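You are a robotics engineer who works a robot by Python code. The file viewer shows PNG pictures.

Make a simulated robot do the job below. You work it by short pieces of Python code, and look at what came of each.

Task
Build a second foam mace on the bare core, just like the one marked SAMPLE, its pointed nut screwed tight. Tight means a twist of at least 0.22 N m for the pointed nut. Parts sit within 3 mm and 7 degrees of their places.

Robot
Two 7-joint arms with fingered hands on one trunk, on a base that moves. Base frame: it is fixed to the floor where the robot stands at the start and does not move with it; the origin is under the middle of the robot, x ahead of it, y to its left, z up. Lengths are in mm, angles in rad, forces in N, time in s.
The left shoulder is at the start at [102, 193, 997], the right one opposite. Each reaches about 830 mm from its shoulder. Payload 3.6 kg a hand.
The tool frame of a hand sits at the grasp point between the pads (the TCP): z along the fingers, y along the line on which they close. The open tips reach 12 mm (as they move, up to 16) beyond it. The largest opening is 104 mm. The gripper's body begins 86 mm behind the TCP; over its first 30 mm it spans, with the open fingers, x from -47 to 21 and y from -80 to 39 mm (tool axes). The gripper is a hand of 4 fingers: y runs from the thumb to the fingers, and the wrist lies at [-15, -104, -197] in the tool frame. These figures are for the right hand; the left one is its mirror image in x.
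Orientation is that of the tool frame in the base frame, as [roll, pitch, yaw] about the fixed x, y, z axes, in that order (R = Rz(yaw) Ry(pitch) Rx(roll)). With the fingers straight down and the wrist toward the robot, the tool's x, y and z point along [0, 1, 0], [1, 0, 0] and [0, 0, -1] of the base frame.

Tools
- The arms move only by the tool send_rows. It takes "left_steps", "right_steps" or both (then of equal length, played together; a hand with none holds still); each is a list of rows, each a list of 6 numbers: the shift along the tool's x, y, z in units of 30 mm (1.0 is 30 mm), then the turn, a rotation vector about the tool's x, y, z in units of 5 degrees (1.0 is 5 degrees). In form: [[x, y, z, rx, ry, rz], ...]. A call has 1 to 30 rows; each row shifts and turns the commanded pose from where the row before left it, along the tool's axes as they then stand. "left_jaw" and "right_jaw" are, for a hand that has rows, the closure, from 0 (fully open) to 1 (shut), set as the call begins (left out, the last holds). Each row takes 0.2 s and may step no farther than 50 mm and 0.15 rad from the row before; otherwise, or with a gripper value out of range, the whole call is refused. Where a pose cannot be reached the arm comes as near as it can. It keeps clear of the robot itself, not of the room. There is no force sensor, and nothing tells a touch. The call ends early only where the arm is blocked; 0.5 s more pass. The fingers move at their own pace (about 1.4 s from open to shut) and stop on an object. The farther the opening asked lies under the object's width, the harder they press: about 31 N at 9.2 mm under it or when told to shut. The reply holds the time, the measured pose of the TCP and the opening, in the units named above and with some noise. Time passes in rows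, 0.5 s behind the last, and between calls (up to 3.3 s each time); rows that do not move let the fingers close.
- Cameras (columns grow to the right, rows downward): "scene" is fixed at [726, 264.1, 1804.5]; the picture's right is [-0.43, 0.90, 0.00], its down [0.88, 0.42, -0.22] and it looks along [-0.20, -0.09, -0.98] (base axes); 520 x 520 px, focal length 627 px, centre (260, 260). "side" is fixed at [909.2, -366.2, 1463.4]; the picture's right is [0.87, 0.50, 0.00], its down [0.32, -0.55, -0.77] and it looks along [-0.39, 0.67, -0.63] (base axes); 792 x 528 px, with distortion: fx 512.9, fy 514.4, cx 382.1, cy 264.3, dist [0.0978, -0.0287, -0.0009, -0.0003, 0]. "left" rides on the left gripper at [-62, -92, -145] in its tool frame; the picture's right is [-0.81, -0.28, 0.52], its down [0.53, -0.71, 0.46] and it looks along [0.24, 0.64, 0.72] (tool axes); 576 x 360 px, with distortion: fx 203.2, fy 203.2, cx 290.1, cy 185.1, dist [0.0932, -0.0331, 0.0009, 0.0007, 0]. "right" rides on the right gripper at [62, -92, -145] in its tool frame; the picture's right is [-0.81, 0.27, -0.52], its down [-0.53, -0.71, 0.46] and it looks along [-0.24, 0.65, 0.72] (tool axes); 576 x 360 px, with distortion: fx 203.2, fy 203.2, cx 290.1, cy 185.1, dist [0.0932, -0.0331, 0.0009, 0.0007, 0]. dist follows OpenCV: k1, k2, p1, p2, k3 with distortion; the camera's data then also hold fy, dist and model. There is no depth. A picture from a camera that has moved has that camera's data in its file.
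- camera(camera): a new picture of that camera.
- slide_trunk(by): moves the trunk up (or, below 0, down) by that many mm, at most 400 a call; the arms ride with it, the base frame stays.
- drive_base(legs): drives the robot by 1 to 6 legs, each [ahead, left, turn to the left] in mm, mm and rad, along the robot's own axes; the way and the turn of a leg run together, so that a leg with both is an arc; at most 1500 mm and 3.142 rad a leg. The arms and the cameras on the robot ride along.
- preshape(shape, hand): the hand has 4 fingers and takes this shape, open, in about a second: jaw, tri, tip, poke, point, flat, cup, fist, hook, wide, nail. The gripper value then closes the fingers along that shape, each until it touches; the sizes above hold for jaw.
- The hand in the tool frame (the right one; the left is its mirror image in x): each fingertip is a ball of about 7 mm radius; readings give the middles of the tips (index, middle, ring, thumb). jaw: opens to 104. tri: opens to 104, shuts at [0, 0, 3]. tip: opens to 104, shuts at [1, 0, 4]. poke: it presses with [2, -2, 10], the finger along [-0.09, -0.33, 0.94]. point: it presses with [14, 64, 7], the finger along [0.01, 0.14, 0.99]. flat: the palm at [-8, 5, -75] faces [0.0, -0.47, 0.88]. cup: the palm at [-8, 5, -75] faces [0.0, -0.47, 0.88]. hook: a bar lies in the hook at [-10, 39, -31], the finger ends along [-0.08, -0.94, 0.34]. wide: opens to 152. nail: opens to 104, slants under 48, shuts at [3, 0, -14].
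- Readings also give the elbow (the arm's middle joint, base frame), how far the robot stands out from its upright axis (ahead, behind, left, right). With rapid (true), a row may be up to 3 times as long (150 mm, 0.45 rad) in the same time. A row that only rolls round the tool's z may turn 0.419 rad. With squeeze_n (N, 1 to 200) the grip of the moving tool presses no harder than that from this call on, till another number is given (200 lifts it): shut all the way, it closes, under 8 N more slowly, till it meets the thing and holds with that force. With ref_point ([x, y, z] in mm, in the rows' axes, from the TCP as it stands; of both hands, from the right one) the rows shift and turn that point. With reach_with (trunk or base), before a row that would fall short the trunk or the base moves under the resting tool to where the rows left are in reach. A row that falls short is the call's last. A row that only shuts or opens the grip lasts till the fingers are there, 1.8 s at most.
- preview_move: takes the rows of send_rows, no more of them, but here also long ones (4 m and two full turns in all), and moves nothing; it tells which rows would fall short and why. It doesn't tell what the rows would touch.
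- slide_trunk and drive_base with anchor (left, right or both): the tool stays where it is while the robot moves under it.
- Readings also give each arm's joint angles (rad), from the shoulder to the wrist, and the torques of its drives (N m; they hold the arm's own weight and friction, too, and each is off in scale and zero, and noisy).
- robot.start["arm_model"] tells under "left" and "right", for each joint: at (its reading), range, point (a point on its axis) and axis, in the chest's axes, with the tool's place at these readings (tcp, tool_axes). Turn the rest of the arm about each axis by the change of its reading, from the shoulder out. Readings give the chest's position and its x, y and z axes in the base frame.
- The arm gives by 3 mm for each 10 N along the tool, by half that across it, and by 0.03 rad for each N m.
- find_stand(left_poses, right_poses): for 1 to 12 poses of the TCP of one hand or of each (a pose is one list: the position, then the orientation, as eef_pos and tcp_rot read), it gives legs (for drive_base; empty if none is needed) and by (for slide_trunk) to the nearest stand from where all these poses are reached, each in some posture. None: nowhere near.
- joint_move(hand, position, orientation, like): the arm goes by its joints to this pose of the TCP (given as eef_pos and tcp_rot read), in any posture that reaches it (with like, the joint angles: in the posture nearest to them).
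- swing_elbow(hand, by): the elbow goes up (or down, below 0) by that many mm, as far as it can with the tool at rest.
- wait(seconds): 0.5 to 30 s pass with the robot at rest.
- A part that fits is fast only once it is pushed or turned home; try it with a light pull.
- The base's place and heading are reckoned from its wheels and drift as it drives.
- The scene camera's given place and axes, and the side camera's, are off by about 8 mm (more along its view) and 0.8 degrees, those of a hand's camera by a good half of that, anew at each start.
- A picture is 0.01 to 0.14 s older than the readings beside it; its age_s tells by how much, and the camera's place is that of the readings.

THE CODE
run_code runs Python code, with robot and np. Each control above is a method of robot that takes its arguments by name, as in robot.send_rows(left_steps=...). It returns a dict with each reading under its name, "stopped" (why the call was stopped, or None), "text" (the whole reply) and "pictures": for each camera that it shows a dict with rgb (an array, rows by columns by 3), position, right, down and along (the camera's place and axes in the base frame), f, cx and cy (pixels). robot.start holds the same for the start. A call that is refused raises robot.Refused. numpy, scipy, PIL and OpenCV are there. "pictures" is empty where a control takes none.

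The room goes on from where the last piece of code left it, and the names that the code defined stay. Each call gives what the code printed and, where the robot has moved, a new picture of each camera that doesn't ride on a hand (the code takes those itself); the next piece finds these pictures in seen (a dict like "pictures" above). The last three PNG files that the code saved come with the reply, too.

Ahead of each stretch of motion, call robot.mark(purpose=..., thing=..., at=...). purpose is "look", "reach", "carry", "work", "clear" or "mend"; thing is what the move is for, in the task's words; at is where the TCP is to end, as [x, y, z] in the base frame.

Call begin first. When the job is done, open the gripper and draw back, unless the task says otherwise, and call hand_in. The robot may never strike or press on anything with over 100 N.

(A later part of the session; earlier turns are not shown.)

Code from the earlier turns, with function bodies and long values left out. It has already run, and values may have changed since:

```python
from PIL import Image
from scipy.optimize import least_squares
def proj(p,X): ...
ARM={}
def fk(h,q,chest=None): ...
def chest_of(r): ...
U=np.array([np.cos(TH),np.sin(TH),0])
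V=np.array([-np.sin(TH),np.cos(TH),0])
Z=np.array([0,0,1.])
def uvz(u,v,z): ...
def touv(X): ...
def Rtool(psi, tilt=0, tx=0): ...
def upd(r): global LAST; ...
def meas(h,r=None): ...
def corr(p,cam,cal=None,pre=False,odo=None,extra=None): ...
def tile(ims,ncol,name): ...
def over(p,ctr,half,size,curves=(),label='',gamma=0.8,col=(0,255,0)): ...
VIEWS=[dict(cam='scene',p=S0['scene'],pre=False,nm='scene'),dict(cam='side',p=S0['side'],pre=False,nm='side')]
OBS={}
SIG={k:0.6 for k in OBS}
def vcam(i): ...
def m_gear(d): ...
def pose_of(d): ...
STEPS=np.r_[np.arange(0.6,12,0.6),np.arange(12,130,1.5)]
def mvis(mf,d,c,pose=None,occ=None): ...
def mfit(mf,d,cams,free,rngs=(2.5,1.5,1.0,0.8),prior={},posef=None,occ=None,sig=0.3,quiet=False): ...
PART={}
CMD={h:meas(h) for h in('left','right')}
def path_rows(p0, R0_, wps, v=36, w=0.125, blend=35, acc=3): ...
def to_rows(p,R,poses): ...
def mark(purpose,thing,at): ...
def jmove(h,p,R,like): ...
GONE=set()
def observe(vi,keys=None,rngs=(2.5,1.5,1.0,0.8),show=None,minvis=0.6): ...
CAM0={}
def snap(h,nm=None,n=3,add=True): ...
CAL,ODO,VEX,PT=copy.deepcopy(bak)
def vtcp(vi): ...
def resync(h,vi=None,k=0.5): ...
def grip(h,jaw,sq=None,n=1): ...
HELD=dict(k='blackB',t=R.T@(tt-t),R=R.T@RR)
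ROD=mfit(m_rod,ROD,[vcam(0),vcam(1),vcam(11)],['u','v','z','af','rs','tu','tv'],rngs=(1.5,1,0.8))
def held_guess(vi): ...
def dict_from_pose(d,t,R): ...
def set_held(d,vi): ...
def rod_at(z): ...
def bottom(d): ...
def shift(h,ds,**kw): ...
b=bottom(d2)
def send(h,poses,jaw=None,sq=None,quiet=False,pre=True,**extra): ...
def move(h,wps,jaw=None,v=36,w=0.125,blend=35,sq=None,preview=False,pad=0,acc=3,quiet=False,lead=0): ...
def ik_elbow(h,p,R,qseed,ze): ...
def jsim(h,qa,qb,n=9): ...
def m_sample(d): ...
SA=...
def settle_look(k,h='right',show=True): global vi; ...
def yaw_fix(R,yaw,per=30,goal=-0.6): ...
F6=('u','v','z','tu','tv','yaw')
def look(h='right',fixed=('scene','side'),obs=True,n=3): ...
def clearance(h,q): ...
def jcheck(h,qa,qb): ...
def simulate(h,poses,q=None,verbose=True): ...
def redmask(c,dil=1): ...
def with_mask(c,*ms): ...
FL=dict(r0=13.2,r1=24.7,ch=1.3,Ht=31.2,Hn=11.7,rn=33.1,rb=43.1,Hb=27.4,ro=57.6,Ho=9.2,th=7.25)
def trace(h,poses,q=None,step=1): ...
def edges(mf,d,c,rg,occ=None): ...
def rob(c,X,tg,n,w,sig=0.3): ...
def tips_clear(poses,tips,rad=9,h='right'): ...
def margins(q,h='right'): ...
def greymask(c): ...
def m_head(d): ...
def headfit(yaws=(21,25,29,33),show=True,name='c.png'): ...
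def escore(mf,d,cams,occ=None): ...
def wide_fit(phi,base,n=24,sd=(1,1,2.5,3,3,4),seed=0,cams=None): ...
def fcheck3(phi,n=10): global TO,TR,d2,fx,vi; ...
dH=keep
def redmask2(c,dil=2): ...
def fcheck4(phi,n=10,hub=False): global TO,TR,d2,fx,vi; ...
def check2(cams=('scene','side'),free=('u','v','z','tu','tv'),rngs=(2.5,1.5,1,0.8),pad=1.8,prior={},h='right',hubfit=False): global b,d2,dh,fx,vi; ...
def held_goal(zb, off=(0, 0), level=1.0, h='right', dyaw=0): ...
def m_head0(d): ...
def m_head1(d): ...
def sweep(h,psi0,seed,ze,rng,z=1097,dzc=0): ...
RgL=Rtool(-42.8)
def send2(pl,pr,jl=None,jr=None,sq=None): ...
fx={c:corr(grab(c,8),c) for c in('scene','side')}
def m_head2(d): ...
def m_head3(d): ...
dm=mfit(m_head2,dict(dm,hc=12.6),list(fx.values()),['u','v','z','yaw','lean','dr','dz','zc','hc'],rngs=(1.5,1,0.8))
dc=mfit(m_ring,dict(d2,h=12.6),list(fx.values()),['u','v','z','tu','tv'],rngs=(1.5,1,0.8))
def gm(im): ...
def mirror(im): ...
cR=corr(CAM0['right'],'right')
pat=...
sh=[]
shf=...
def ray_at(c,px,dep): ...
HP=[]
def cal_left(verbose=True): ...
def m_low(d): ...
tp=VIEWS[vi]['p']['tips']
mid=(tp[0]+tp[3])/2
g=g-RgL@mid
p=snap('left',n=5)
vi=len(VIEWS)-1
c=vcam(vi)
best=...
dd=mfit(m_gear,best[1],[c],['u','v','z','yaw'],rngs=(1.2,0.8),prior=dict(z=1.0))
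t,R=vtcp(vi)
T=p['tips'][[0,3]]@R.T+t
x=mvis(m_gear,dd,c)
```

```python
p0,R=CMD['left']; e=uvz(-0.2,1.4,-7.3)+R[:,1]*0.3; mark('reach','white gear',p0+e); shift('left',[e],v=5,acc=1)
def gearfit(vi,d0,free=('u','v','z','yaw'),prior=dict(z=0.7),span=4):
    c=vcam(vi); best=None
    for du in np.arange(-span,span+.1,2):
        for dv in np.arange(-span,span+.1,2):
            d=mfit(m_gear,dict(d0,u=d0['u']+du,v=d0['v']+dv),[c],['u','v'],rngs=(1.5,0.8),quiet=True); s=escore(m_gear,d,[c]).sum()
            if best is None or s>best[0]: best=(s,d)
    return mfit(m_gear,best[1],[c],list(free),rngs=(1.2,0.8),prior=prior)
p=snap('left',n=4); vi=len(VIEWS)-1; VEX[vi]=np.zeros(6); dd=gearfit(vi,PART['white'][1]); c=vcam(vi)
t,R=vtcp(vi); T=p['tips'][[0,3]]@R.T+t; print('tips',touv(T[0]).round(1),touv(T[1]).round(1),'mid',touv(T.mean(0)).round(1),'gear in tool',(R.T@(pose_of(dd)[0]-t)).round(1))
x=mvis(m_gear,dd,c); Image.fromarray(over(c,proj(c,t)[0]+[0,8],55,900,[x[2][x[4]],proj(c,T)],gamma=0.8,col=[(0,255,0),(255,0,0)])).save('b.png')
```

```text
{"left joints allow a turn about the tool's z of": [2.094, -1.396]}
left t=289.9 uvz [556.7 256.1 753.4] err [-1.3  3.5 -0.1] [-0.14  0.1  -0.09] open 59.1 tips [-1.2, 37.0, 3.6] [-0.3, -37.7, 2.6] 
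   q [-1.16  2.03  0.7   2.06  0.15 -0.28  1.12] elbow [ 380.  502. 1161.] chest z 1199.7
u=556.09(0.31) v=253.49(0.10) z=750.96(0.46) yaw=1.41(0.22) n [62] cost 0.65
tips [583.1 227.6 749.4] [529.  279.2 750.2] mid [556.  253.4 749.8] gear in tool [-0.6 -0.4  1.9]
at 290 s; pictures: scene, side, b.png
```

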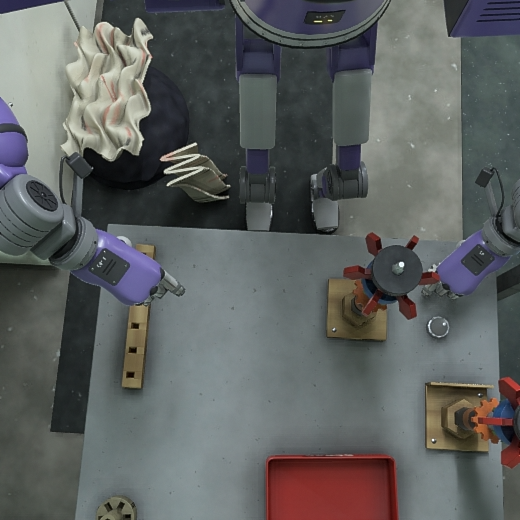

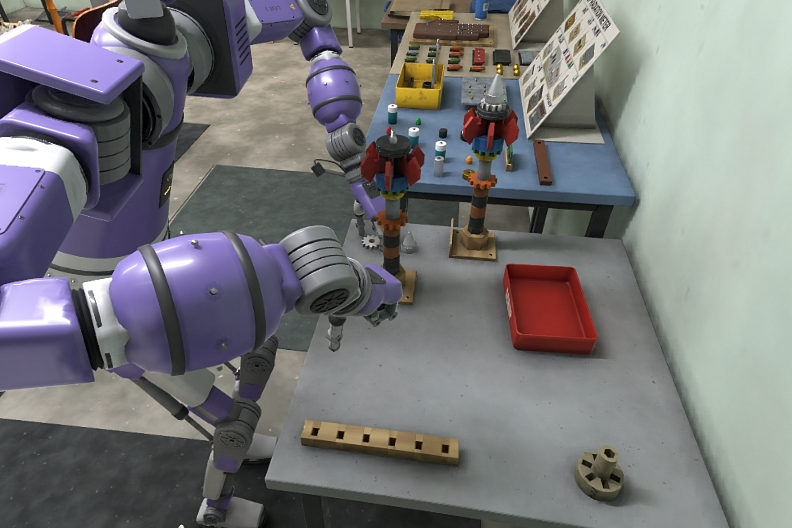

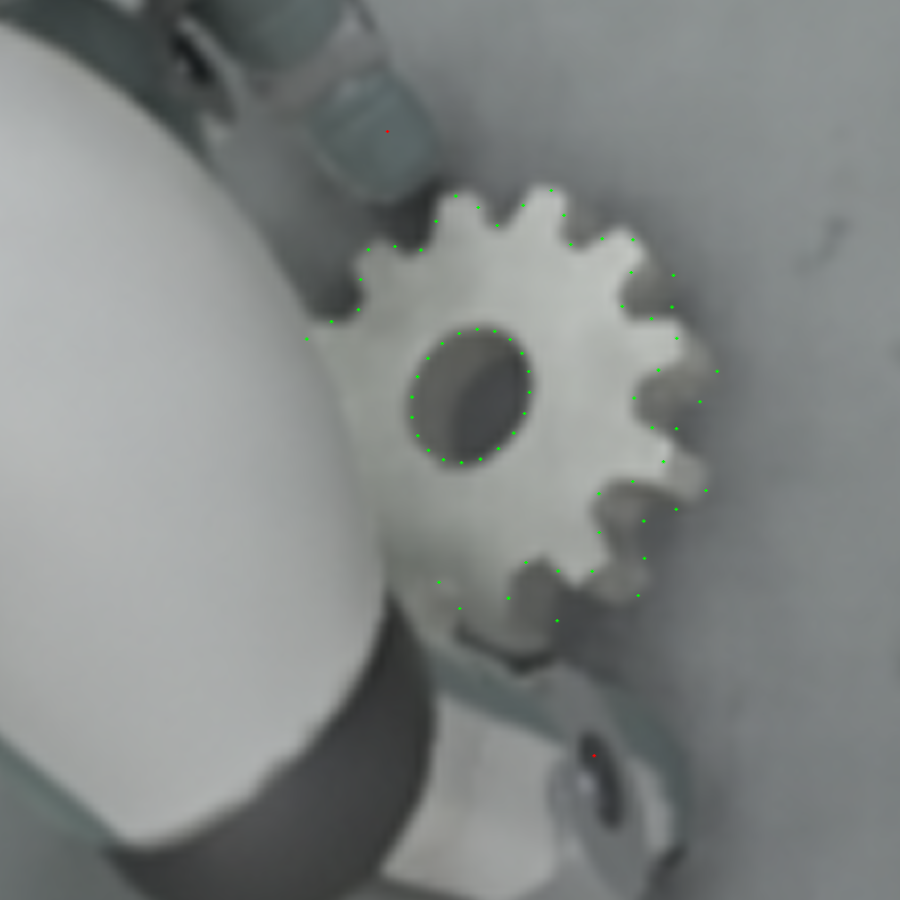

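```python
grip('left',1.0,10); GONE.add('white')
p=snap('left',n=4); vi=len(VIEWS)-1; VEX[vi]=np.zeros(6); t,R=vtcp(vi); d0=dict_from_pose(dd,t+R@np.array([-0.6,-0.4,1.9]),pose_of(dd)[1])
d2=gearfit(vi,d0,span=2); c=vcam(vi); HELD.update(k='white',t=np.zeros(3)); set_held(d2,vi); resync('left',vi)
T=p['tips'][[0,3]]@R.T+t; x=mvis(m_gear,d2,c); Image.fromarray(over(c,proj(c,t)[0]+[0,8],55,900,[x[2][x[4]],proj(c,T)],gamma=0.8,col=[(0,255,0),(255,0,0)])).save('b.png')
CH=chest_of(LAST); p0,Rc=CMD['left']; q0=np.array(LAST['left_joint angles'])
pl=path_rows(p0,Rc,[(p0+Z*65,Rc)]); qa=simulate('left',pl)
R2=yaw_fix(Rc,d2['yaw']); top=uvz(614.5,111.1,1110); wp=top+uvz(-55,115,15)
for ze in(1150,1200,1240):
    qb,e=ik_elbow('left',wp,R2,[2.0,1.0,-1.2,2.2,1.7,-1.3,0.2],ze); print(ze,qb.round(2),e,margins(qb,'left')); jcheck('left',qa,qb); simulate('left',path_rows(wp,R2,[(top,R2),(top-Z*32,R2)]),q=qb)
jsim('left',qa,qb)
```

```text
left t=291.4 uvz [556.9 256.  753.8] err [-1.1  3.4  0.3] [-0.05  0.03 -0.09] open 40.8 tips [-0.3, 26.9, 3.9] [-0.1, -29.3, 3.5] 
   q [-1.16  2.03  0.7   2.06  0.15 -0.29  1.12] elbow [ 380.  502. 1161.] chest z 1199.7
u=554.60(0.34) v=254.74(0.11) z=751.98(0.50) yaw=1.52(0.26) n [51] cost 0.63
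in hand [-0.7  -2.49  1.31] was [0. 0. 0.]
end q [-0.76  2.02  0.43  2.22  0.37 -0.3   1.02] elbow [ 373.  507. 1217.] min margin 0.05 err 0.0 torso 433 clear [ 78. 115.  -9.]
1150 [ 1.58  1.12 -0.5   2.32  1.71 -1.56  0.27] 2.2737367544323206e-13 0.19810242356387997
min clearance core/sample/table [69. 71. 45.] bulge 158
end q [ 1.66  0.71 -0.82  2.23  1.32 -1.57  0.48] elbow [ 473.  427. 1120.] min margin 0.20 err 0.0 torso 296 clear [-33. 113. 305.]
1200 [ 1.96  1.28 -0.97  2.32  1.79 -1.34  0.23] 9.094947017729282e-13 0.1980151624032822
min clearance core/sample/table [69. 70. 45.] bulge 156
end q [ 1.94  0.84 -1.16  2.23  1.42 -1.32  0.53] elbow [ 458.  454. 1183.] min margin 0.20 err 0.0 torso 296 clear [-33. 113. 305.]
1240 [ 2.52  1.32 -1.59  2.32  1.86 -1.18  0.19] 2.2737367544323206e-13 0.1979453476387829
min clearance core/sample/table [67. 67. 45.] bulge 158
end q [ 2.41  0.89 -1.69  2.23  1.54 -0.99  0.56] elbow [ 434.  460. 1269.] min margin 0.20 err 0.0 torso 296 clear [-33. 113. 305.]
0.00 tcp [557. 254. 818.] up [ 0.  0. -1.] cam [447. 271. 963.] wrist [ 490.  336. 1015.] elbow [ 373.  507. 1217.]
0.12 tcp [594. 330. 869.] up [ 0.14  0.   -0.99] cam [ 473.  307. 1004.] wrist [ 497.  373. 1066.] elbow [ 328.  518. 1250.]
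0.25 tcp [607. 378. 914.] up [ 0.18  0.04 -0.98] cam [ 486.  329. 1043.] wrist [ 495.  397. 1107.] elbow [ 283.  526. 1256.]
0.38 tcp [610. 392. 949.] up [ 0.12  0.08 -0.99] cam [ 493.  336. 1077.] wrist [ 491.  408. 1138.] elbow [ 250.  531. 1241.]
0.50 tcp [613. 374. 977.] up [ 0.03  0.1  -0.99] cam [ 497.  328. 1111.] wrist [ 493.  405. 1164.] elbow [ 239.  534. 1215.]
0.62 tcp [ 615.  335. 1009.] up [-0.06  0.11 -0.99] cam [ 498.  310. 1147.] wrist [ 500.  392. 1193.] elbow [ 249.  535. 1194.]
0.75 tcp [ 610.  288. 1047.] up [-0.11  0.11 -0.99] cam [ 492.  286. 1187.] wrist [ 508.  369. 1230.] elbow [ 274.  534. 1188.]
0.88 tcp [ 591.  248. 1088.] up [-0.08  0.08 -0.99] cam [ 476.  264. 1229.] wrist [ 508.  340. 1274.] elbow [ 301.  530. 1204.]
1.00 tcp [ 560.  226. 1125.] up [ 0.  0. -1.] cam [ 451.  248. 1270.] wrist [ 496.  311. 1322.] elbow [ 317.  523. 1240.]
at 291 s; pictures: scene, side, b.png
```

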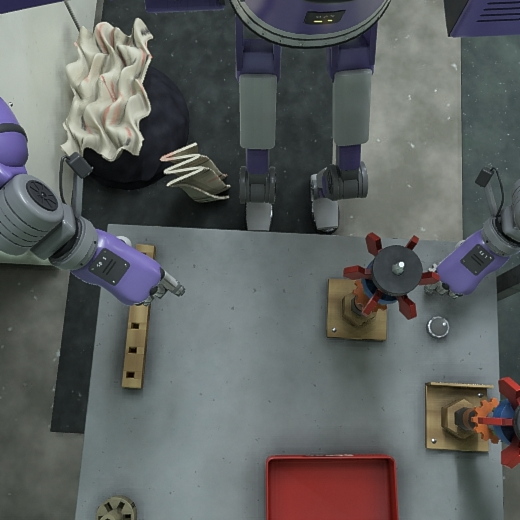

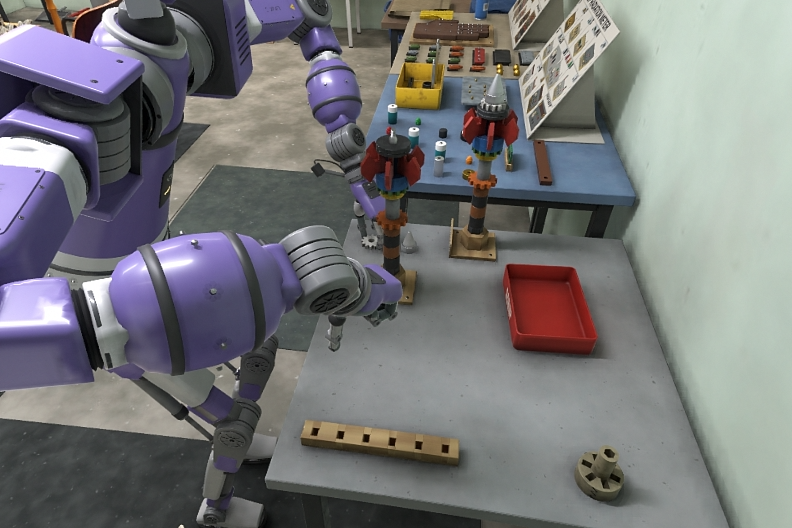

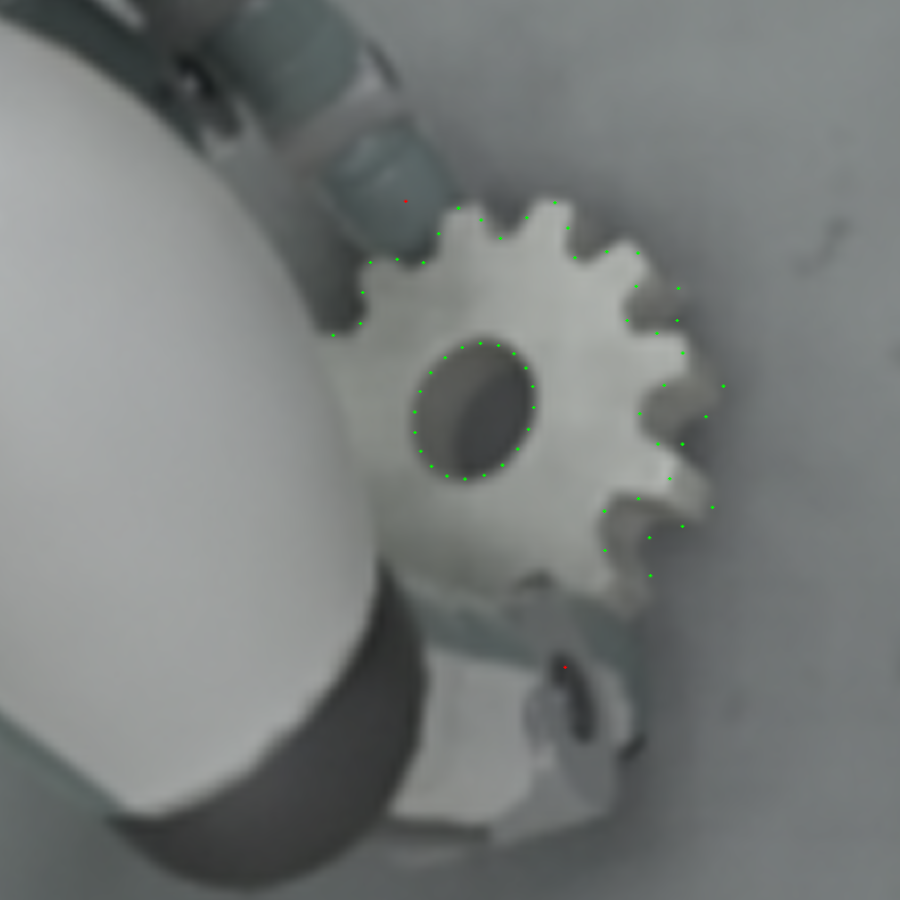

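```python
bt=HELD['t']-HELD['R'][:,2]*10.2; goal=pose_of(ROD)[0]+Z*6-R2@bt; wp=goal+uvz(-45,105,12)
qb,e=ik_elbow('left',wp,R2,[2.0,1.0,-1.2,2.2,1.7,-1.3,0.2],1215); print(qb.round(2)); cl=jcheck('left',qa,qb); assert cl.min()>20
mark('carry','white gear',goal-Z*30)
move('left',[(p0+Z*65,Rc)]); jmove('left',wp,R2,qb); move('left',[(goal,R2)])
dH.update(u=dm['u']-0.15,v=dm['v']-0.1,yaw=27.05)
CAP=dict(dc,u=614.8,v=111.6,z=1070.0,tu=0,tv=0,h=13.1)
HEAD=dict(dm)
def part_occ(mf,d):
    pr=mf(d); t,R=pose_of(d)
    def occ(Xw,c):
        X=(Xw-t)@R; cam=(c['position']-t)@R; v=cam-X; v/=np.linalg.norm(v,axis=1,keepdims=True); Q=X[:,None]+v[:,None]*STEPS[None,:,None]
        return np.any([p.inside(Q).any(1) for p in pr],0)
    return occ
def resect_head(vi,occ=None,mfh=None,x0=None,rngs=(4,3,2,1.2,0.8)):
    v=VIEWS[vi]; best=None
    for x in ([x0] if x0 is not None else [np.zeros(6)]+[np.r_[a,b,0,0,0,0.] for a in(-2.5,2.5) for b in(-2.5,2.5)]):
        for rg in rngs:
            c=corr(v['p'],v['cam'],extra=x); st=edges(mfh or m_head2,HEAD,c,rg,occ=occ)
            x=least_squares(lambda y:np.r_[0.6*rob(corr(v['p'],v['cam'],extra=y),*st),y/np.array([1.5,1.5,1.5,1.3,1.3,1.3])],x,max_nfev=10).x
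        s=escore(mfh or m_head2,HEAD,[corr(v['p'],v['cam'],extra=x)],occ).sum()
        if best is None or s>best[0]: best=(s,x,len(st[0]))
    VEX[vi]=best[1]; print('resect',best[1].round(2),'score %.0f of %d'%(best[0],best[2]))
def check3(h='left',cams=('scene','side'),free=F6,rngs=(2.5,1.5,1,0.8),prior={},mfh=None):
    global vi,fx,d2,b
    vi,fx=look(h,fixed=cams,n=4); VEX[vi]=np.zeros(6); mf,d=held_guess(vi)
    resect_head(vi,part_occ(mf,d),mfh)
    mf,d=held_guess(vi); print('guess',{k:round(d[k],2) for k in('u','v','z','tu','tv','yaw')})
    cs=[vcam(vi)]+[fx[c] for c in cams]
    d2=mfit(mf,d,cs,list(free),rngs=rngs,prior=prior); set_held(d2,vi); resync(h,vi,1.0)
    b=bottom(d2); print('bottom',touv(b),'off',touv(b-rod_at(b[2]))); ims=[]; occ=part_occ(mf,d2)
    for c in cs:
        x_=mvis(mf,d2,c); y_=mvis(mfh or m_head2,HEAD,c,occ=occ); ctr=proj(c,b-Z*2)[0]
        ims.append(over(c,ctr,55*c['f']/np.linalg.norm(c['position']-b),640,[x_[2][x_[4]],y_[2][y_[4]]],gamma=0.75,col=[(0,255,0),(255,255,0)]))
    tile(ims,3,'a.png')
check3()
```

```text
[ 2.13  1.24 -1.18  2.29  1.78 -1.28  0.25]
min clearance core/sample/table [54. 59. 45.] bulge 160
{"left joints allow a turn about the tool's z of": [5.236, -2.094]}
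left t=292.6 uvz [555.2 255.2 818.2] err [-1.7  1.6 -0.1] [-0.1  -0.02 -0.05] open 40.1 tips [-0.3, 26.9, 3.9] [-0.1, -29.3, 3.5] 
   q [-0.71  2.04  0.38  2.22  0.31 -0.29  1.09] elbow [ 375.  505. 1223.] chest z 1197.0
Traceback (most recent call last):
  File "code177", line 4, in <module>
    move('left',[(p0+Z*65,Rc)]); jmove('left',wp,R2,qb); move('left',[(goal,R2)])
                                 ~~~~~^^^^^^^^^^^^^^^^^
  File "code20", line 3, in jmove
    r=upd(robot.joint_move(hand=h,position=[float(x) for x in p],orientation=[float(x) for x in Rot.from_matrix(R).as_euler('xyz')],like=[float(x) for x in like]))
          ~~~~~~~~~~~~~~~~^^^^^^^^^^^^^^^^^^^^^^^^^^^^^^^^^^^^^^^^^^^^^^^^^^^^^^^^^^^^^^^^^^^^^^^^^^^^^^^^^^^^^^^^^^^^^^^^^^^^^^^^^^^^^^^^^^^^^^^^^^^^^^^^^^^^^^^^
Refused: it found no way there; nothing moved
at 293 s; pictures: scene, side
```

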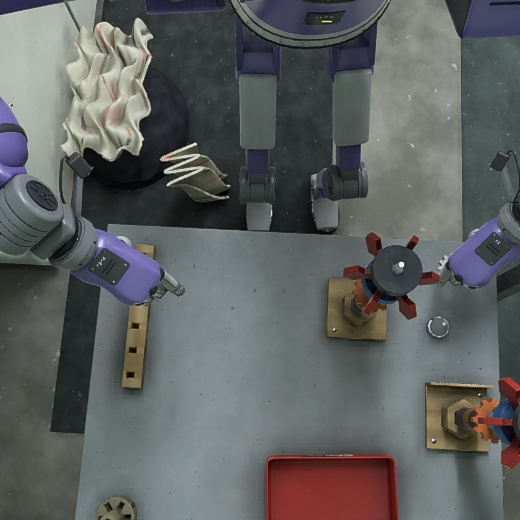

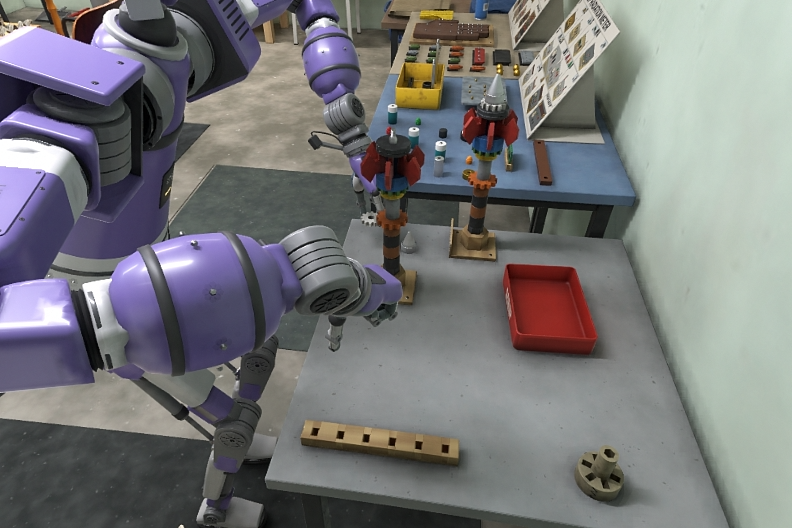

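```python
CH=chest_of(LAST); p0,Rc=CMD['left']; qa=np.array(LAST['left_joint angles']); jcheck('left',qa,qb)
pl=path_rows(p0,Rc,[(uvz(575,250,1000),R2),(wp,R2),(goal,R2),(goal-Z*32,R2)],blend=50); q=trace('left',pl)
print(robot.preview_move(left_steps=to_rows(p0,Rc,pl))['text'])
print(ARM['left']['rng'].T)
```

```text
min clearance core/sample/table [53. 56. 44.] bulge 162
0 [558. 253. 830.] [-0.64  2.06  0.34  2.25  0.35 -0.29  1.09] e 0.0 [ 77. 114.  57.]
1 [560. 253. 853.] [-0.5   2.09  0.25  2.28  0.42 -0.26  1.08] e 0.0 [ 76. 111.  80.]
2 [564. 252. 888.] [-0.3   2.17  0.13  2.32  0.52 -0.21  1.08] e 0.0 [ 74. 108. 115.]
3 [567. 251. 923.] [-0.14  2.27  0.04  2.35  0.6  -0.12  1.1 ] e 0.0 [ 73. 104. 150.]
4 [571. 251. 958.] [ 0.    2.4  -0.03  2.36  0.67 -0.01  1.13] e 0.0 [ 71. 101. 185.]
5 [573. 248. 993.] [ 0.11  2.54 -0.08  2.36  0.72  0.12  1.19] e 0.0 [ 67.  99. 220.]
6 [ 574.  242. 1027.] [ 0.22  2.54 -0.05  2.36  0.09  0.18  1.89] e 0.0 [ 61.  99. 254.]
7 [ 573.  232. 1061.] [ 0.32  2.54 -0.    2.35 -0.15  0.27  2.21] e 0.0 [ 53. 101. 288.]
8 [ 573.  221. 1093.] [ 0.39  2.54  0.06  2.33 -0.25  0.37  2.39] e 0.0 [ 53. 104. 320.]
9 [ 578.  203. 1112.] [ 0.38  2.53  0.17  2.3  -0.35  0.41  2.56] e 0.0 [ 38. 106. 339.]
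10 [ 588.  177. 1119.] [ 0.31  2.53  0.31  2.27 -0.49  0.41  2.78] e 0.0 [ 15. 109. 346.]
11 [ 602.  145. 1115.] [ 0.19  2.54  0.45  2.23 -0.64  0.41  2.97] e 4.2 [ -8. 111. 344.]
12 [ 614.  115. 1109.] [ 0.09  2.54  0.53  2.18 -0.65  0.41  2.97] e 15.4 [-14. 111. 340.]
13 [ 617.  110. 1091.] [ 0.04  2.54  0.53  2.18 -0.68  0.37  2.97] e 18.8 [-31. 102. 323.]
14 [ 617.  110. 1079.] [ 0.01  2.54  0.51  2.19 -0.7   0.34  2.97] e 19.9 [-33.  97. 312.]
every row is in reach
left fingertips at the last pose, as now bent (base frame): [[552.0, 329.0, 1075.0], [528.0, 349.0, 1137.0], [532.0, 364.0, 1144.0], [500.0, 350.0, 1076.0]]
[[-1.152 -0.401 -2.566  0.035 -2.862 -2.007 -3.002]
 [ 2.967  2.566  2.566  2.513  2.862  2.007  3.002]]
at 293 s; pictures: scene, side
```

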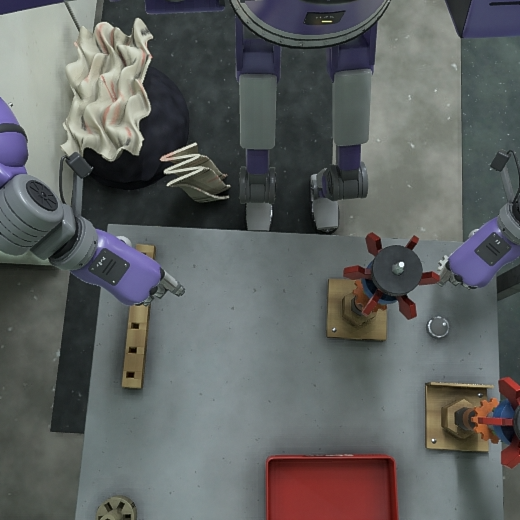

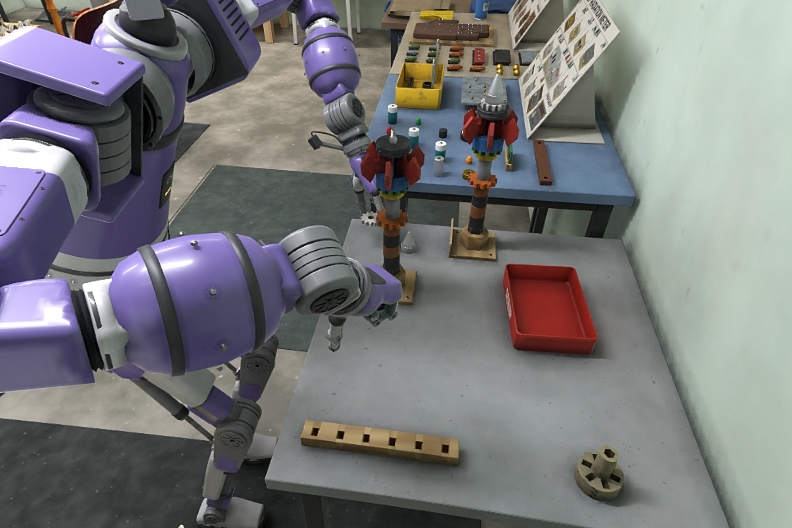

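```python
import itertools
cands=[]
for P in[(565,250,1000),(570,245,1060),(570,235,1110),(575,270,1000),(580,270,1080)]:
    for ze in(1080,1110,1140,1170,1200):
        X=uvz(*P); q,e=ik_elbow('left',X,R2,[1.2,1.2,-0.4,2.3,1.5,-1.3,0.2],ze)
        if e>1 or q[1]>1.5: continue
        S=np.linspace(0,1,21); F=[fk('left',qa+(q-qa)*s,CH) for s in S]; Xs=np.array([f[0] for f in F]); d=(Xs[-1]-Xs[0])/np.linalg.norm(Xs[-1]-Xs[0]); dev=np.linalg.norm(np.cross(Xs-Xs[0],d),axis=1).max()
        tilt=max(np.degrees(np.arccos(-f[1][2,2])) for f in F); cl=np.min([clearance('left',qa+(q-qa)*s) for s in S],0)
        qe=simulate('left',path_rows(X,R2,[(wp,R2),(goal,R2),(goal-Z*32,R2)],blend=50),q=q,verbose=False)
        print(P,ze,q.round(2),'bulge %.0f tilt %.0f'%(dev,tilt),cl.round(0),'end',qe.round(2)); cands.append((P,ze,q))
```

```text
(565, 250, 1000) 1080 [ 0.86  1.16 -0.2   2.38  1.44 -1.35  0.05] bulge 124 tilt 12 [71. 88. 44.] end [ 1.58  0.62 -0.7   2.23  1.28 -1.69  0.45]
(565, 250, 1000) 1110 [ 0.94  1.27 -0.33  2.38  1.47 -1.24  0.06] bulge 119 tilt 12 [71. 89. 44.] end [ 1.61  0.65 -0.74  2.23  1.29 -1.65  0.46]
(565, 250, 1000) 1140 [ 1.12  1.36 -0.55  2.38  1.5  -1.13  0.07] bulge 118 tilt 11 [71. 92. 44.] end [ 1.66  0.69 -0.81  2.23  1.32 -1.59  0.48]
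(565, 250, 1000) 1170 [ 1.54  1.43 -1.01  2.39  1.53 -1.02  0.08] bulge 125 tilt 11 [71. 95. 44.] end [ 1.86  0.8  -1.04  2.23  1.4  -1.4   0.52]
code179:8: RuntimeWarning: invalid value encountered in arccos
  tilt=max(np.degrees(np.arccos(-f[1][2,2])) for f in F); cl=np.min([clearance('left',qa+(q-qa)*s) for s in S],0)
(565, 250, 1000) 1200 [ 2.34  1.45 -1.86  2.39  1.56 -0.91  0.08] bulge 141 tilt 11 [71. 94. 44.] end [ 2.47  0.88 -1.74  2.23  1.56 -0.97  0.56]
(570, 245, 1060) 1080 [ 1.14  1.05 -0.21  2.34  1.53 -1.59  0.13] bulge 147 tilt 13 [66. 80. 44.] end [ 1.56  0.61 -0.68  2.23  1.27 -1.71  0.45]
(570, 245, 1060) 1110 [ 1.21  1.16 -0.34  2.34  1.58 -1.46  0.13] bulge 141 tilt 12 [66. 79. 44.] end [ 1.61  0.65 -0.74  2.23  1.29 -1.65  0.47]
(570, 245, 1060) 1140 [ 1.35  1.27 -0.53  2.34  1.62 -1.33  0.13] bulge 138 tilt 12 [66. 79. 44.] end [ 1.68  0.7  -0.82  2.23  1.33 -1.57  0.49]
(570, 245, 1060) 1170 [ 1.61  1.35 -0.84  2.34  1.66 -1.22  0.12] bulge 139 tilt 12 [66. 80. 44.] end [ 1.82  0.78 -1.    2.23  1.38 -1.44  0.52]
(570, 245, 1060) 1200 [ 2.11  1.4  -1.38  2.34  1.7  -1.11  0.11] bulge 146 tilt 12 [66. 80. 44.] end [ 2.18  0.88 -1.42  2.23  1.49 -1.16  0.55]
(570, 235, 1110) 1080 [ 1.35  0.87 -0.18  2.3   1.57 -1.84  0.23] bulge 171 tilt 14 [70. 70. 44.] end [ 1.51  0.55 -0.61  2.23  1.23 -1.78  0.42]
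(570, 235, 1110) 1110 [ 1.41  1.01 -0.32  2.3   1.63 -1.67  0.23] bulge 163 tilt 13 [70. 69. 44.] end [ 1.59  0.63 -0.71  2.23  1.28 -1.68  0.46]
(570, 235, 1110) 1140 [ 1.52  1.14 -0.49  2.3   1.68 -1.53  0.22] bulge 158 tilt 12 [70. 68. 44.] end [ 1.67  0.7  -0.81  2.23  1.32 -1.59  0.48]
(570, 235, 1110) 1170 [ 1.7   1.24 -0.72  2.3   1.73 -1.4   0.2 ] bulge 156 tilt 12 [70. 68. 44.] end [ 1.79  0.77 -0.96  2.23  1.37 -1.46  0.51]
(570, 235, 1110) 1200 [ 2.01  1.31 -1.08  2.3   1.78 -1.28  0.17] bulge 157 tilt 12 [70. 67. 44.] end [ 2.02  0.85 -1.23  2.23  1.44 -1.28  0.54]
(575, 270, 1000) 1080 [ 0.82  1.17 -0.14  2.32  1.47 -1.36 -0.04] bulge 125 tilt 13 [81. 86. 44.] end [ 1.58  0.62 -0.7   2.23  1.27 -1.69  0.45]
(575, 270, 1000) 1110 [ 0.89  1.27 -0.26  2.32  1.51 -1.24 -0.03] bulge 119 tilt 13 [81. 87. 44.] end [ 1.61  0.65 -0.73  2.23  1.29 -1.66  0.46]
(575, 270, 1000) 1140 [ 1.04  1.37 -0.46  2.32  1.55 -1.13 -0.02] bulge 117 tilt 12 [81. 89. 44.] end [ 1.65  0.68 -0.78  2.23  1.31 -1.61  0.48]
(575, 270, 1000) 1170 [ 1.45  1.45 -0.93  2.32  1.58 -1.02 -0.02] bulge 125 tilt 12 [81. 91. 44.] end [ 1.81  0.78 -0.99  2.23  1.38 -1.44  0.51]
(575, 270, 1000) 1200 [ 2.4   1.47 -1.92  2.32  1.62 -0.91 -0.03] bulge 146 tilt 12 [81. 90. 44.] end [ 2.52  0.87 -1.8   2.23  1.58 -0.93  0.56]
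(580, 270, 1080) 1080 [ 1.16  1.02 -0.14  2.25  1.58 -1.67  0.06] bulge 156 tilt 15 [81. 77. 44.] end [ 1.55  0.59 -0.66  2.23  1.26 -1.73  0.44]
(580, 270, 1080) 1110 [ 1.22  1.15 -0.26  2.25  1.63 -1.53  0.05] bulge 149 tilt 14 [81. 77. 44.] end [ 1.6   0.64 -0.72  2.23  1.29 -1.67  0.46]
(580, 270, 1080) 1140 [ 1.33  1.26 -0.43  2.25  1.69 -1.41  0.04] bulge 145 tilt 14 [81. 76. 44.] end [ 1.66  0.69 -0.8   2.23  1.32 -1.6   0.48]
(580, 270, 1080) 1170 [ 1.57  1.36 -0.73  2.25  1.74 -1.29  0.02] bulge 146 tilt 14 [81. 77. 44.] end [ 1.78  0.77 -0.95  2.23  1.37 -1.47  0.51]
(580, 270, 1080) 1200 [ 2.08  1.42 -1.29  2.25  1.79 -1.17 -0.  ] bulge 153 tilt 13 [81. 77. 44.] end [ 2.14  0.87 -1.36  2.23  1.48 -1.19  0.55]
at 293 s; pictures: none, as the robot has not moved
```

```python
ok=False
for P,ze in[((570,245,1060),1180),((565,250,1000),1175),((565,250,1000),1140),((575,270,1000),1110)]:
    X=uvz(*P); q,e=ik_elbow('left',X,R2,[1.2,1.2,-0.4,2.3,1.5,-1.3,0.2],ze)
    try: jmove('left',X,R2,q); ok=True; print('moved',P,ze,q.round(2)); break
    except robot.Refused as ex: print(P,ze,ex)
dH.update(u=dm['u']-0.15,v=dm['v']-0.1,yaw=27.05); HEAD=dict(dm)
def part_occ(mf,d):
    pr=mf(d); t,R=pose_of(d)
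    def occ(Xw,c):
        X=(Xw-t)@R; cam=(c['position']-t)@R; v=cam-X; v/=np.linalg.norm(v,axis=1,keepdims=True); Q=X[:,None]+v[:,None]*STEPS[None,:,None]
        return np.any([p.inside(Q).any(1) for p in pr],0)
    return occ
def resect_head(vi,occ=None,mfh=None,x0=None,rngs=(4,3,2,1.2,0.8)):
    v=VIEWS[vi]; best=None
    for x in ([x0] if x0 is not None else [np.zeros(6)]+[np.r_[a,b,0,0,0,0.] for a in(-2.5,2.5) for b in(-2.5,2.5)]):
        for rg in rngs:
            c=corr(v['p'],v['cam'],extra=x); st=edges(mfh or m_head2,HEAD,c,rg,occ=occ)
            x=least_squares(lambda y:np.r_[0.6*rob(corr(v['p'],v['cam'],extra=y),*st),y/np.array([1.5,1.5,1.5,1.3,1.3,1.3])],x,max_nfev=10).x
        s=escore(mfh or m_head2,HEAD,[corr(v['p'],v['cam'],extra=x)],occ).sum()
        if best is None or s>best[0]: best=(s,x,len(st[0]))
    VEX[vi]=best[1]; print('resect',best[1].round(2),'score %.0f of %d'%(best[0],best[2]))
def check3(h='left',cams=('scene','side'),free=F6,rngs=(2.5,1.5,1,0.8),prior={},mfh=None):
    global vi,fx,d2,b
    vi,fx=look(h,fixed=cams,n=4); VEX[vi]=np.zeros(6); mf,d=held_guess(vi)
    resect_head(vi,part_occ(mf,d),mfh)
    mf,d=held_guess(vi); print('guess',{k:round(d[k],2) for k in('u','v','z','tu','tv','yaw')})
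    cs=[vcam(vi)]+[fx[c] for c in cams]
    d2=mfit(mf,d,cs,list(free),rngs=rngs,prior=prior); set_held(d2,vi); resync(h,vi,1.0)
    b=bottom(d2); print('bottom',touv(b),'off',touv(b-rod_at(b[2]))); ims=[]; occ=part_occ(mf,d2)
    for c in cs:
        x_=mvis(mf,d2,c); y_=mvis(mfh or m_head2,HEAD,c,occ=occ); ctr=proj(c,b-Z*2)[0]
        ims.append(over(c,ctr,55*c['f']/np.linalg.norm(c['position']-b),640,[x_[2][x_[4]],y_[2][y_[4]]],gamma=0.75,col=[(0,255,0),(255,255,0)]))
    tile(ims,3,'a.png')
if ok:
    CH=chest_of(LAST); pl=path_rows(*CMD['left'],[(wp,R2),(goal,R2)],blend=50); simulate('left',pl); print(tips_clear(pl,[[0,28,4],[0,-29,3],[24,0,8],[-24,0,8]]))
    send('left',pl); check3(cams=('side',))
```

```text
left t=297.3 uvz [ 569.4  244.7 1060.5] err [-0.6 -0.3  0.5] [-0.02 -0.01 -0.05] open 40.7 tips [-0.3, 26.9, 3.9] [-0.1, -29.3, 3.5] 
   q [ 1.69  1.37 -0.93  2.34  1.67 -1.19  0.11] elbow [ 313.  525. 1176.] chest z 1199.2
moved (570, 245, 1060) 1180 [ 1.75  1.38 -0.99  2.34  1.67 -1.18  0.12]
end q [ 1.93  0.79 -1.02  2.19  1.47 -1.44  0.52] elbow [ 470.  442. 1183.] min margin 0.18 err 0.0 torso 292 clear [-16. 103. 296.]
[54. 57. 58. 53. 26.  9.  9. 11.]
{"left joints allow a turn about the tool's z of": [3.316, -3.142]}
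left t=299.3 uvz [ 616.5  110.5 1111.1] err [-0.3  0.7 -0.3] [0.06 0.07 0.06] open 40.7 tips [-0.3, 26.9, 3.9] [-0.1, -29.3, 3.5] 
   q [ 1.94  0.79 -1.03  2.19  1.47 -1.44  0.52] elbow [ 469.  444. 1182.] chest z 1199.7
resect [ 2.4   0.34 -1.93  0.91  0.95  1.73] score 240 of 349
guess {'u': 612.36, 'v': 109.32, 'z': 1110.14, 'tu': 0.09, 'tv': 0.01, 'yaw': -0.55}
u=613.29(0.08) v=109.66(0.07) z=1109.29(0.09) tu=0.54(0.35) tv=-0.44(0.35) yaw=0.06(0.24) n [54, 75] cost 0.57
in hand [ 0.21 -2.08  2.16] was [-0.7  -2.49  1.31]
bottom [ 613.372  109.759 1099.095] off [-1.129 -1.281  0.   ]
at 299 s; pictures: scene, side, a.png
```

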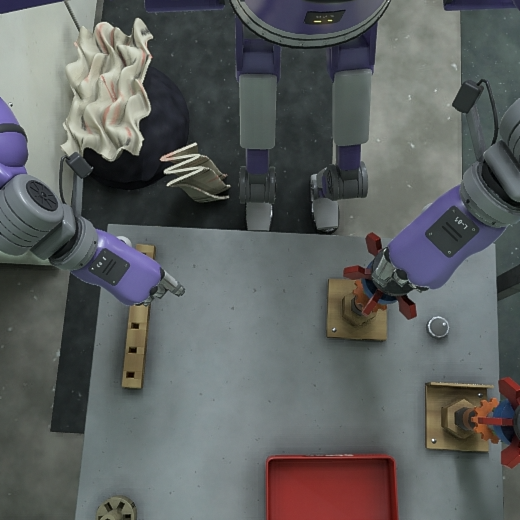

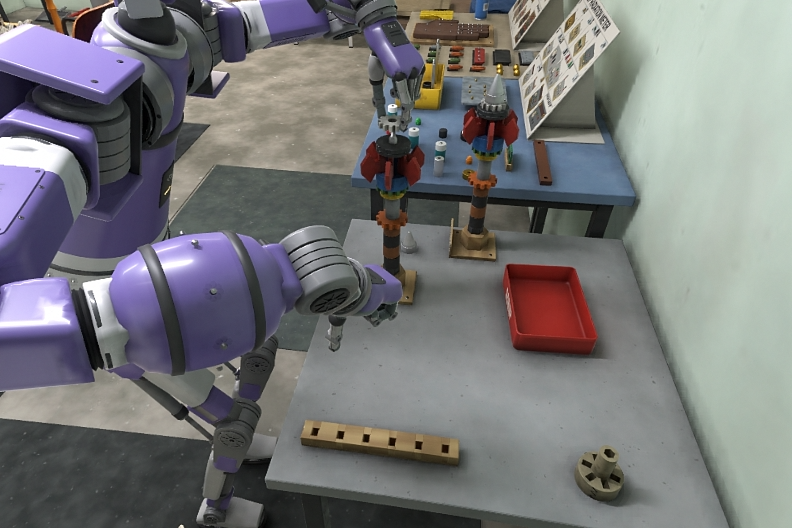

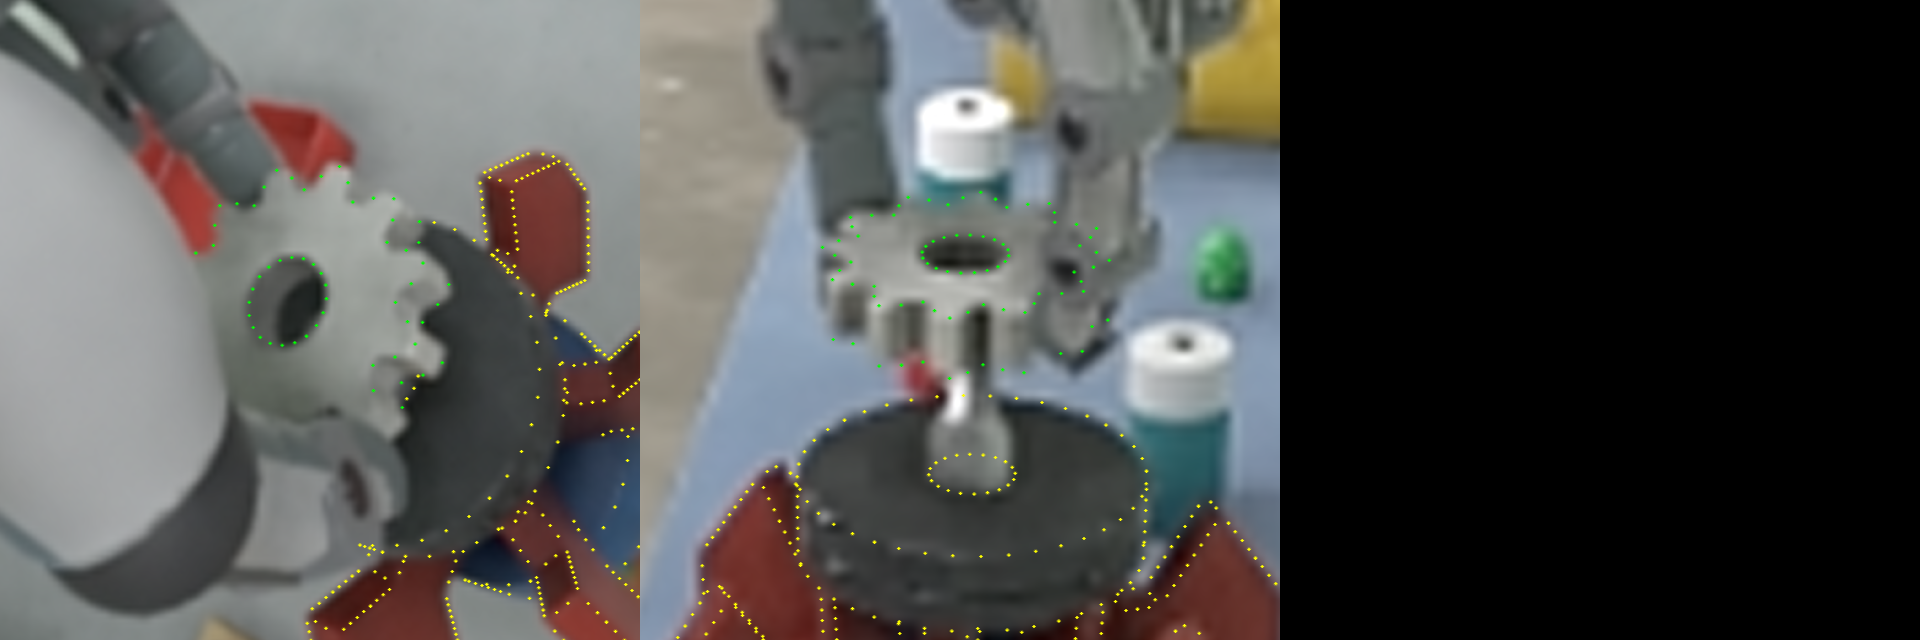

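```python
ROD.update(u=614.6,v=111.15)
mark('carry','white gear',held_goal(1070.7,h='left')[0])
move('left',[held_goal(1095,level=0.6,h='left',dyaw=-0.5),held_goal(1070.7,level=0.6,h='left',dyaw=-0.5)],v=7,blend=2,acc=2)
check3(cams=('side',))
```

```text
{"left joints allow a turn about the tool's z of": [3.316, -3.142]}
left t=300.7 uvz [ 617.5  111.7 1082.1] err [ 1.7  2.1 -1. ] [ 0.17 -0.25  0.04] open 41.0 tips [-0.3, 26.9, 3.9] [-0.1, -29.3, 3.5] 
   q [ 1.87  0.82 -1.05  2.22  1.41 -1.39  0.5 ] elbow [ 462.  448. 1166.] chest z 1199.7
resect [ 2.09 -0.38 -1.15  1.24  0.37  2.17] score 241 of 346
guess {'u': 614.95, 'v': 111.63, 'z': 1080.32, 'tu': 0.43, 'tv': -0.53, 'yaw': -0.49}
u=614.53(0.09) v=111.90(0.08) z=1080.85(0.10) tu=0.31(0.44) tv=-0.52(0.37) yaw=0.05(0.24) n [51, 74] cost 0.74
in hand [ 0.1  -2.56  1.63] was [ 0.21 -2.08  2.16]
bottom [ 614.622  111.959 1070.65 ] off [0.027 0.763 0.   ]
at 301 s; pictures: scene, side, a.png
```

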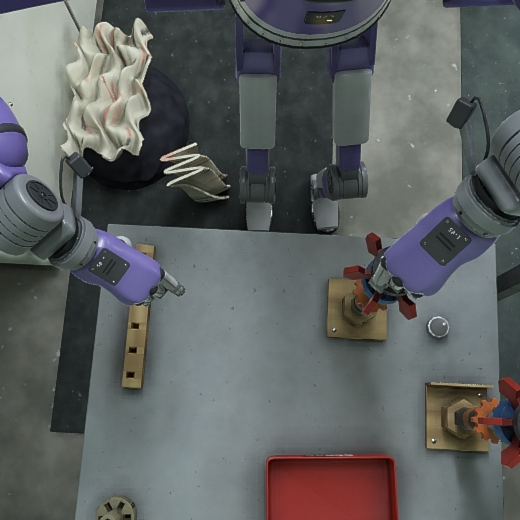

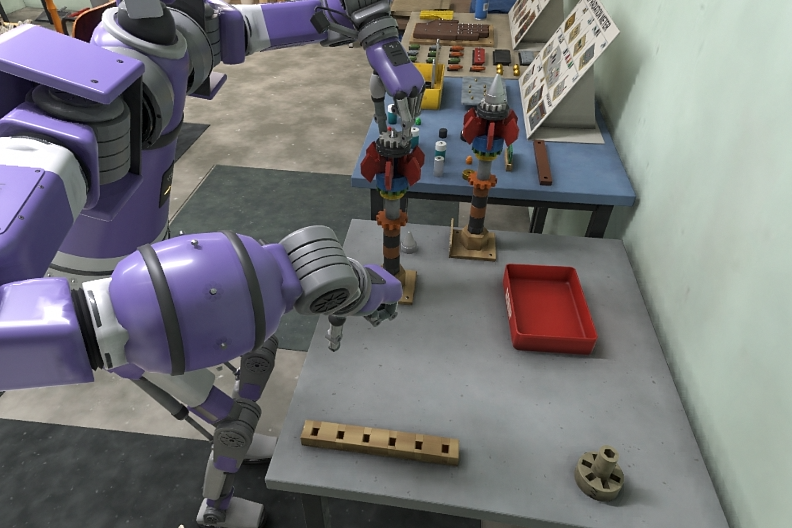

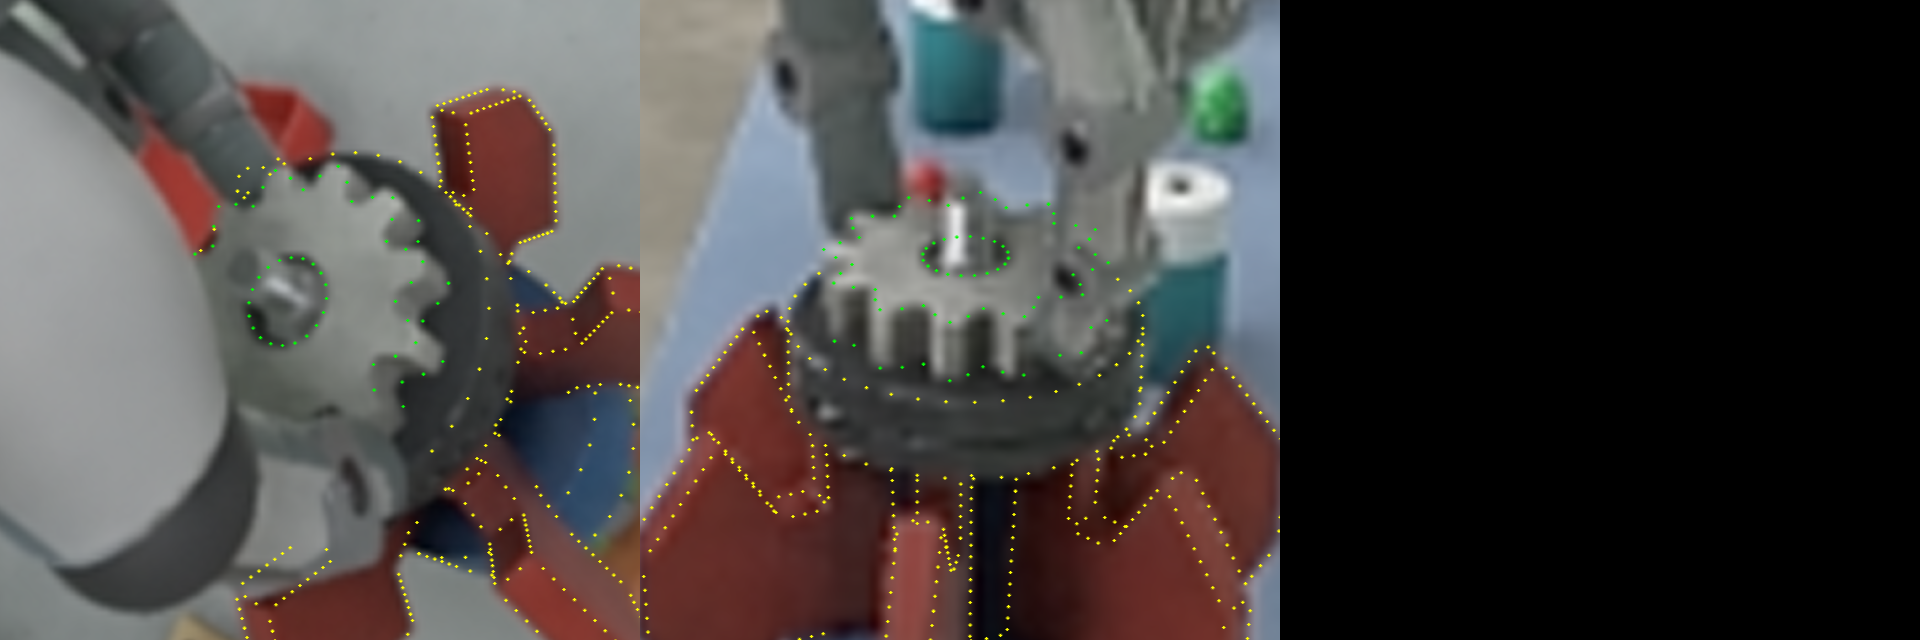

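```python
CH=chest_of(LAST); p0,Rc=CMD['left']; RN=Rtool(-30); gN=PT['nuttip'].copy(); gN[2]=753.3
pl=path_rows(p0,Rc,[(p0+Z*34,Rc),(uvz(595,228,1112),Rtool(-42)),(uvz(607,255,930),RN),(gN+Z*82,RN)],blend=40,acc=3); q=trace('left',pl); simulate('left',[(gN,RN)],q=q)
print(tips_clear(pl,[[0,37,4],[0,-38,3]]))
print(robot.preview_move(left_steps=to_rows(p0,Rc,pl+[(gN,RN)]))['text'][:100])
```

```text
0 [ 616.  110. 1094.] [ 1.89  0.8  -1.04  2.21  1.43 -1.41  0.51] e 0.0 [-33. 119. 321.]
1 [ 616.  114. 1112.] [ 1.93  0.8  -1.02  2.19  1.48 -1.43  0.5 ] e 0.0 [-15. 122. 339.]
2 [ 610.  143. 1115.] [ 1.91  0.9  -0.98  2.21  1.53 -1.43  0.45] e 0.0 [-12. 108. 342.]
3 [ 604.  176. 1114.] [ 1.88  1.01 -0.94  2.23  1.58 -1.41  0.38] e 0.0 [  8.  94. 341.]
4 [ 599.  207. 1110.] [ 1.85  1.12 -0.91  2.24  1.63 -1.39  0.3 ] e 0.0 [ 36.  85. 337.]
5 [ 597.  227. 1093.] [ 1.79  1.2  -0.91  2.26  1.62 -1.33  0.26] e 0.0 [ 54.  79. 320.]
6 [ 598.  235. 1064.] [ 1.71  1.26 -0.94  2.29  1.54 -1.25  0.27] e 0.0 [ 55.  76. 291.]
7 [ 600.  240. 1030.] [ 1.63  1.29 -0.99  2.32  1.44 -1.17  0.3 ] e 0.0 [ 59.  73. 257.]
8 [603. 245. 997.] [ 1.56  1.31 -1.04  2.32  1.33 -1.09  0.34] e 0.0 [ 65.  70. 224.]
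9 [605. 250. 964.] [ 1.48  1.32 -1.08  2.32  1.22 -1.02  0.38] e 0.0 [ 70.  67. 191.]
10 [610. 253. 931.] [ 1.41  1.3  -1.13  2.29  1.1  -0.96  0.44] e 0.0 [ 74.  62. 158.]
11 [618. 252. 899.] [ 1.36  1.26 -1.17  2.23  1.01 -0.9   0.44] e 0.0 [ 74.  54. 126.]
12 [630. 249. 867.] [ 1.32  1.2  -1.2   2.15  0.94 -0.85  0.43] e 0.0 [72. 43. 94.]
13 [637. 247. 846.] [ 1.29  1.16 -1.22  2.09  0.9  -0.82  0.43] e 0.0 [72. 36. 73.]
14 [641. 246. 835.] [ 1.28  1.14 -1.23  2.06  0.89 -0.8   0.42] e 0.0 [71. 32. 62.]
end q [ 1.16  1.04 -1.29  1.88  0.74 -0.64  0.43] elbow [ 352.  484. 1056.] min margin 0.64 err 0.0 torso 464 clear [ 71.  32. -20.]
[ 20.  23.  15.  31.  47.  49.  39.  41.  54.  79. 103. 128. 156. 174. 183.]
every row is in reach
left fingertips at the last pose, as now bent (base frame): [[525.0, 468.0, 74
at 301 s; pictures: scene, side
```

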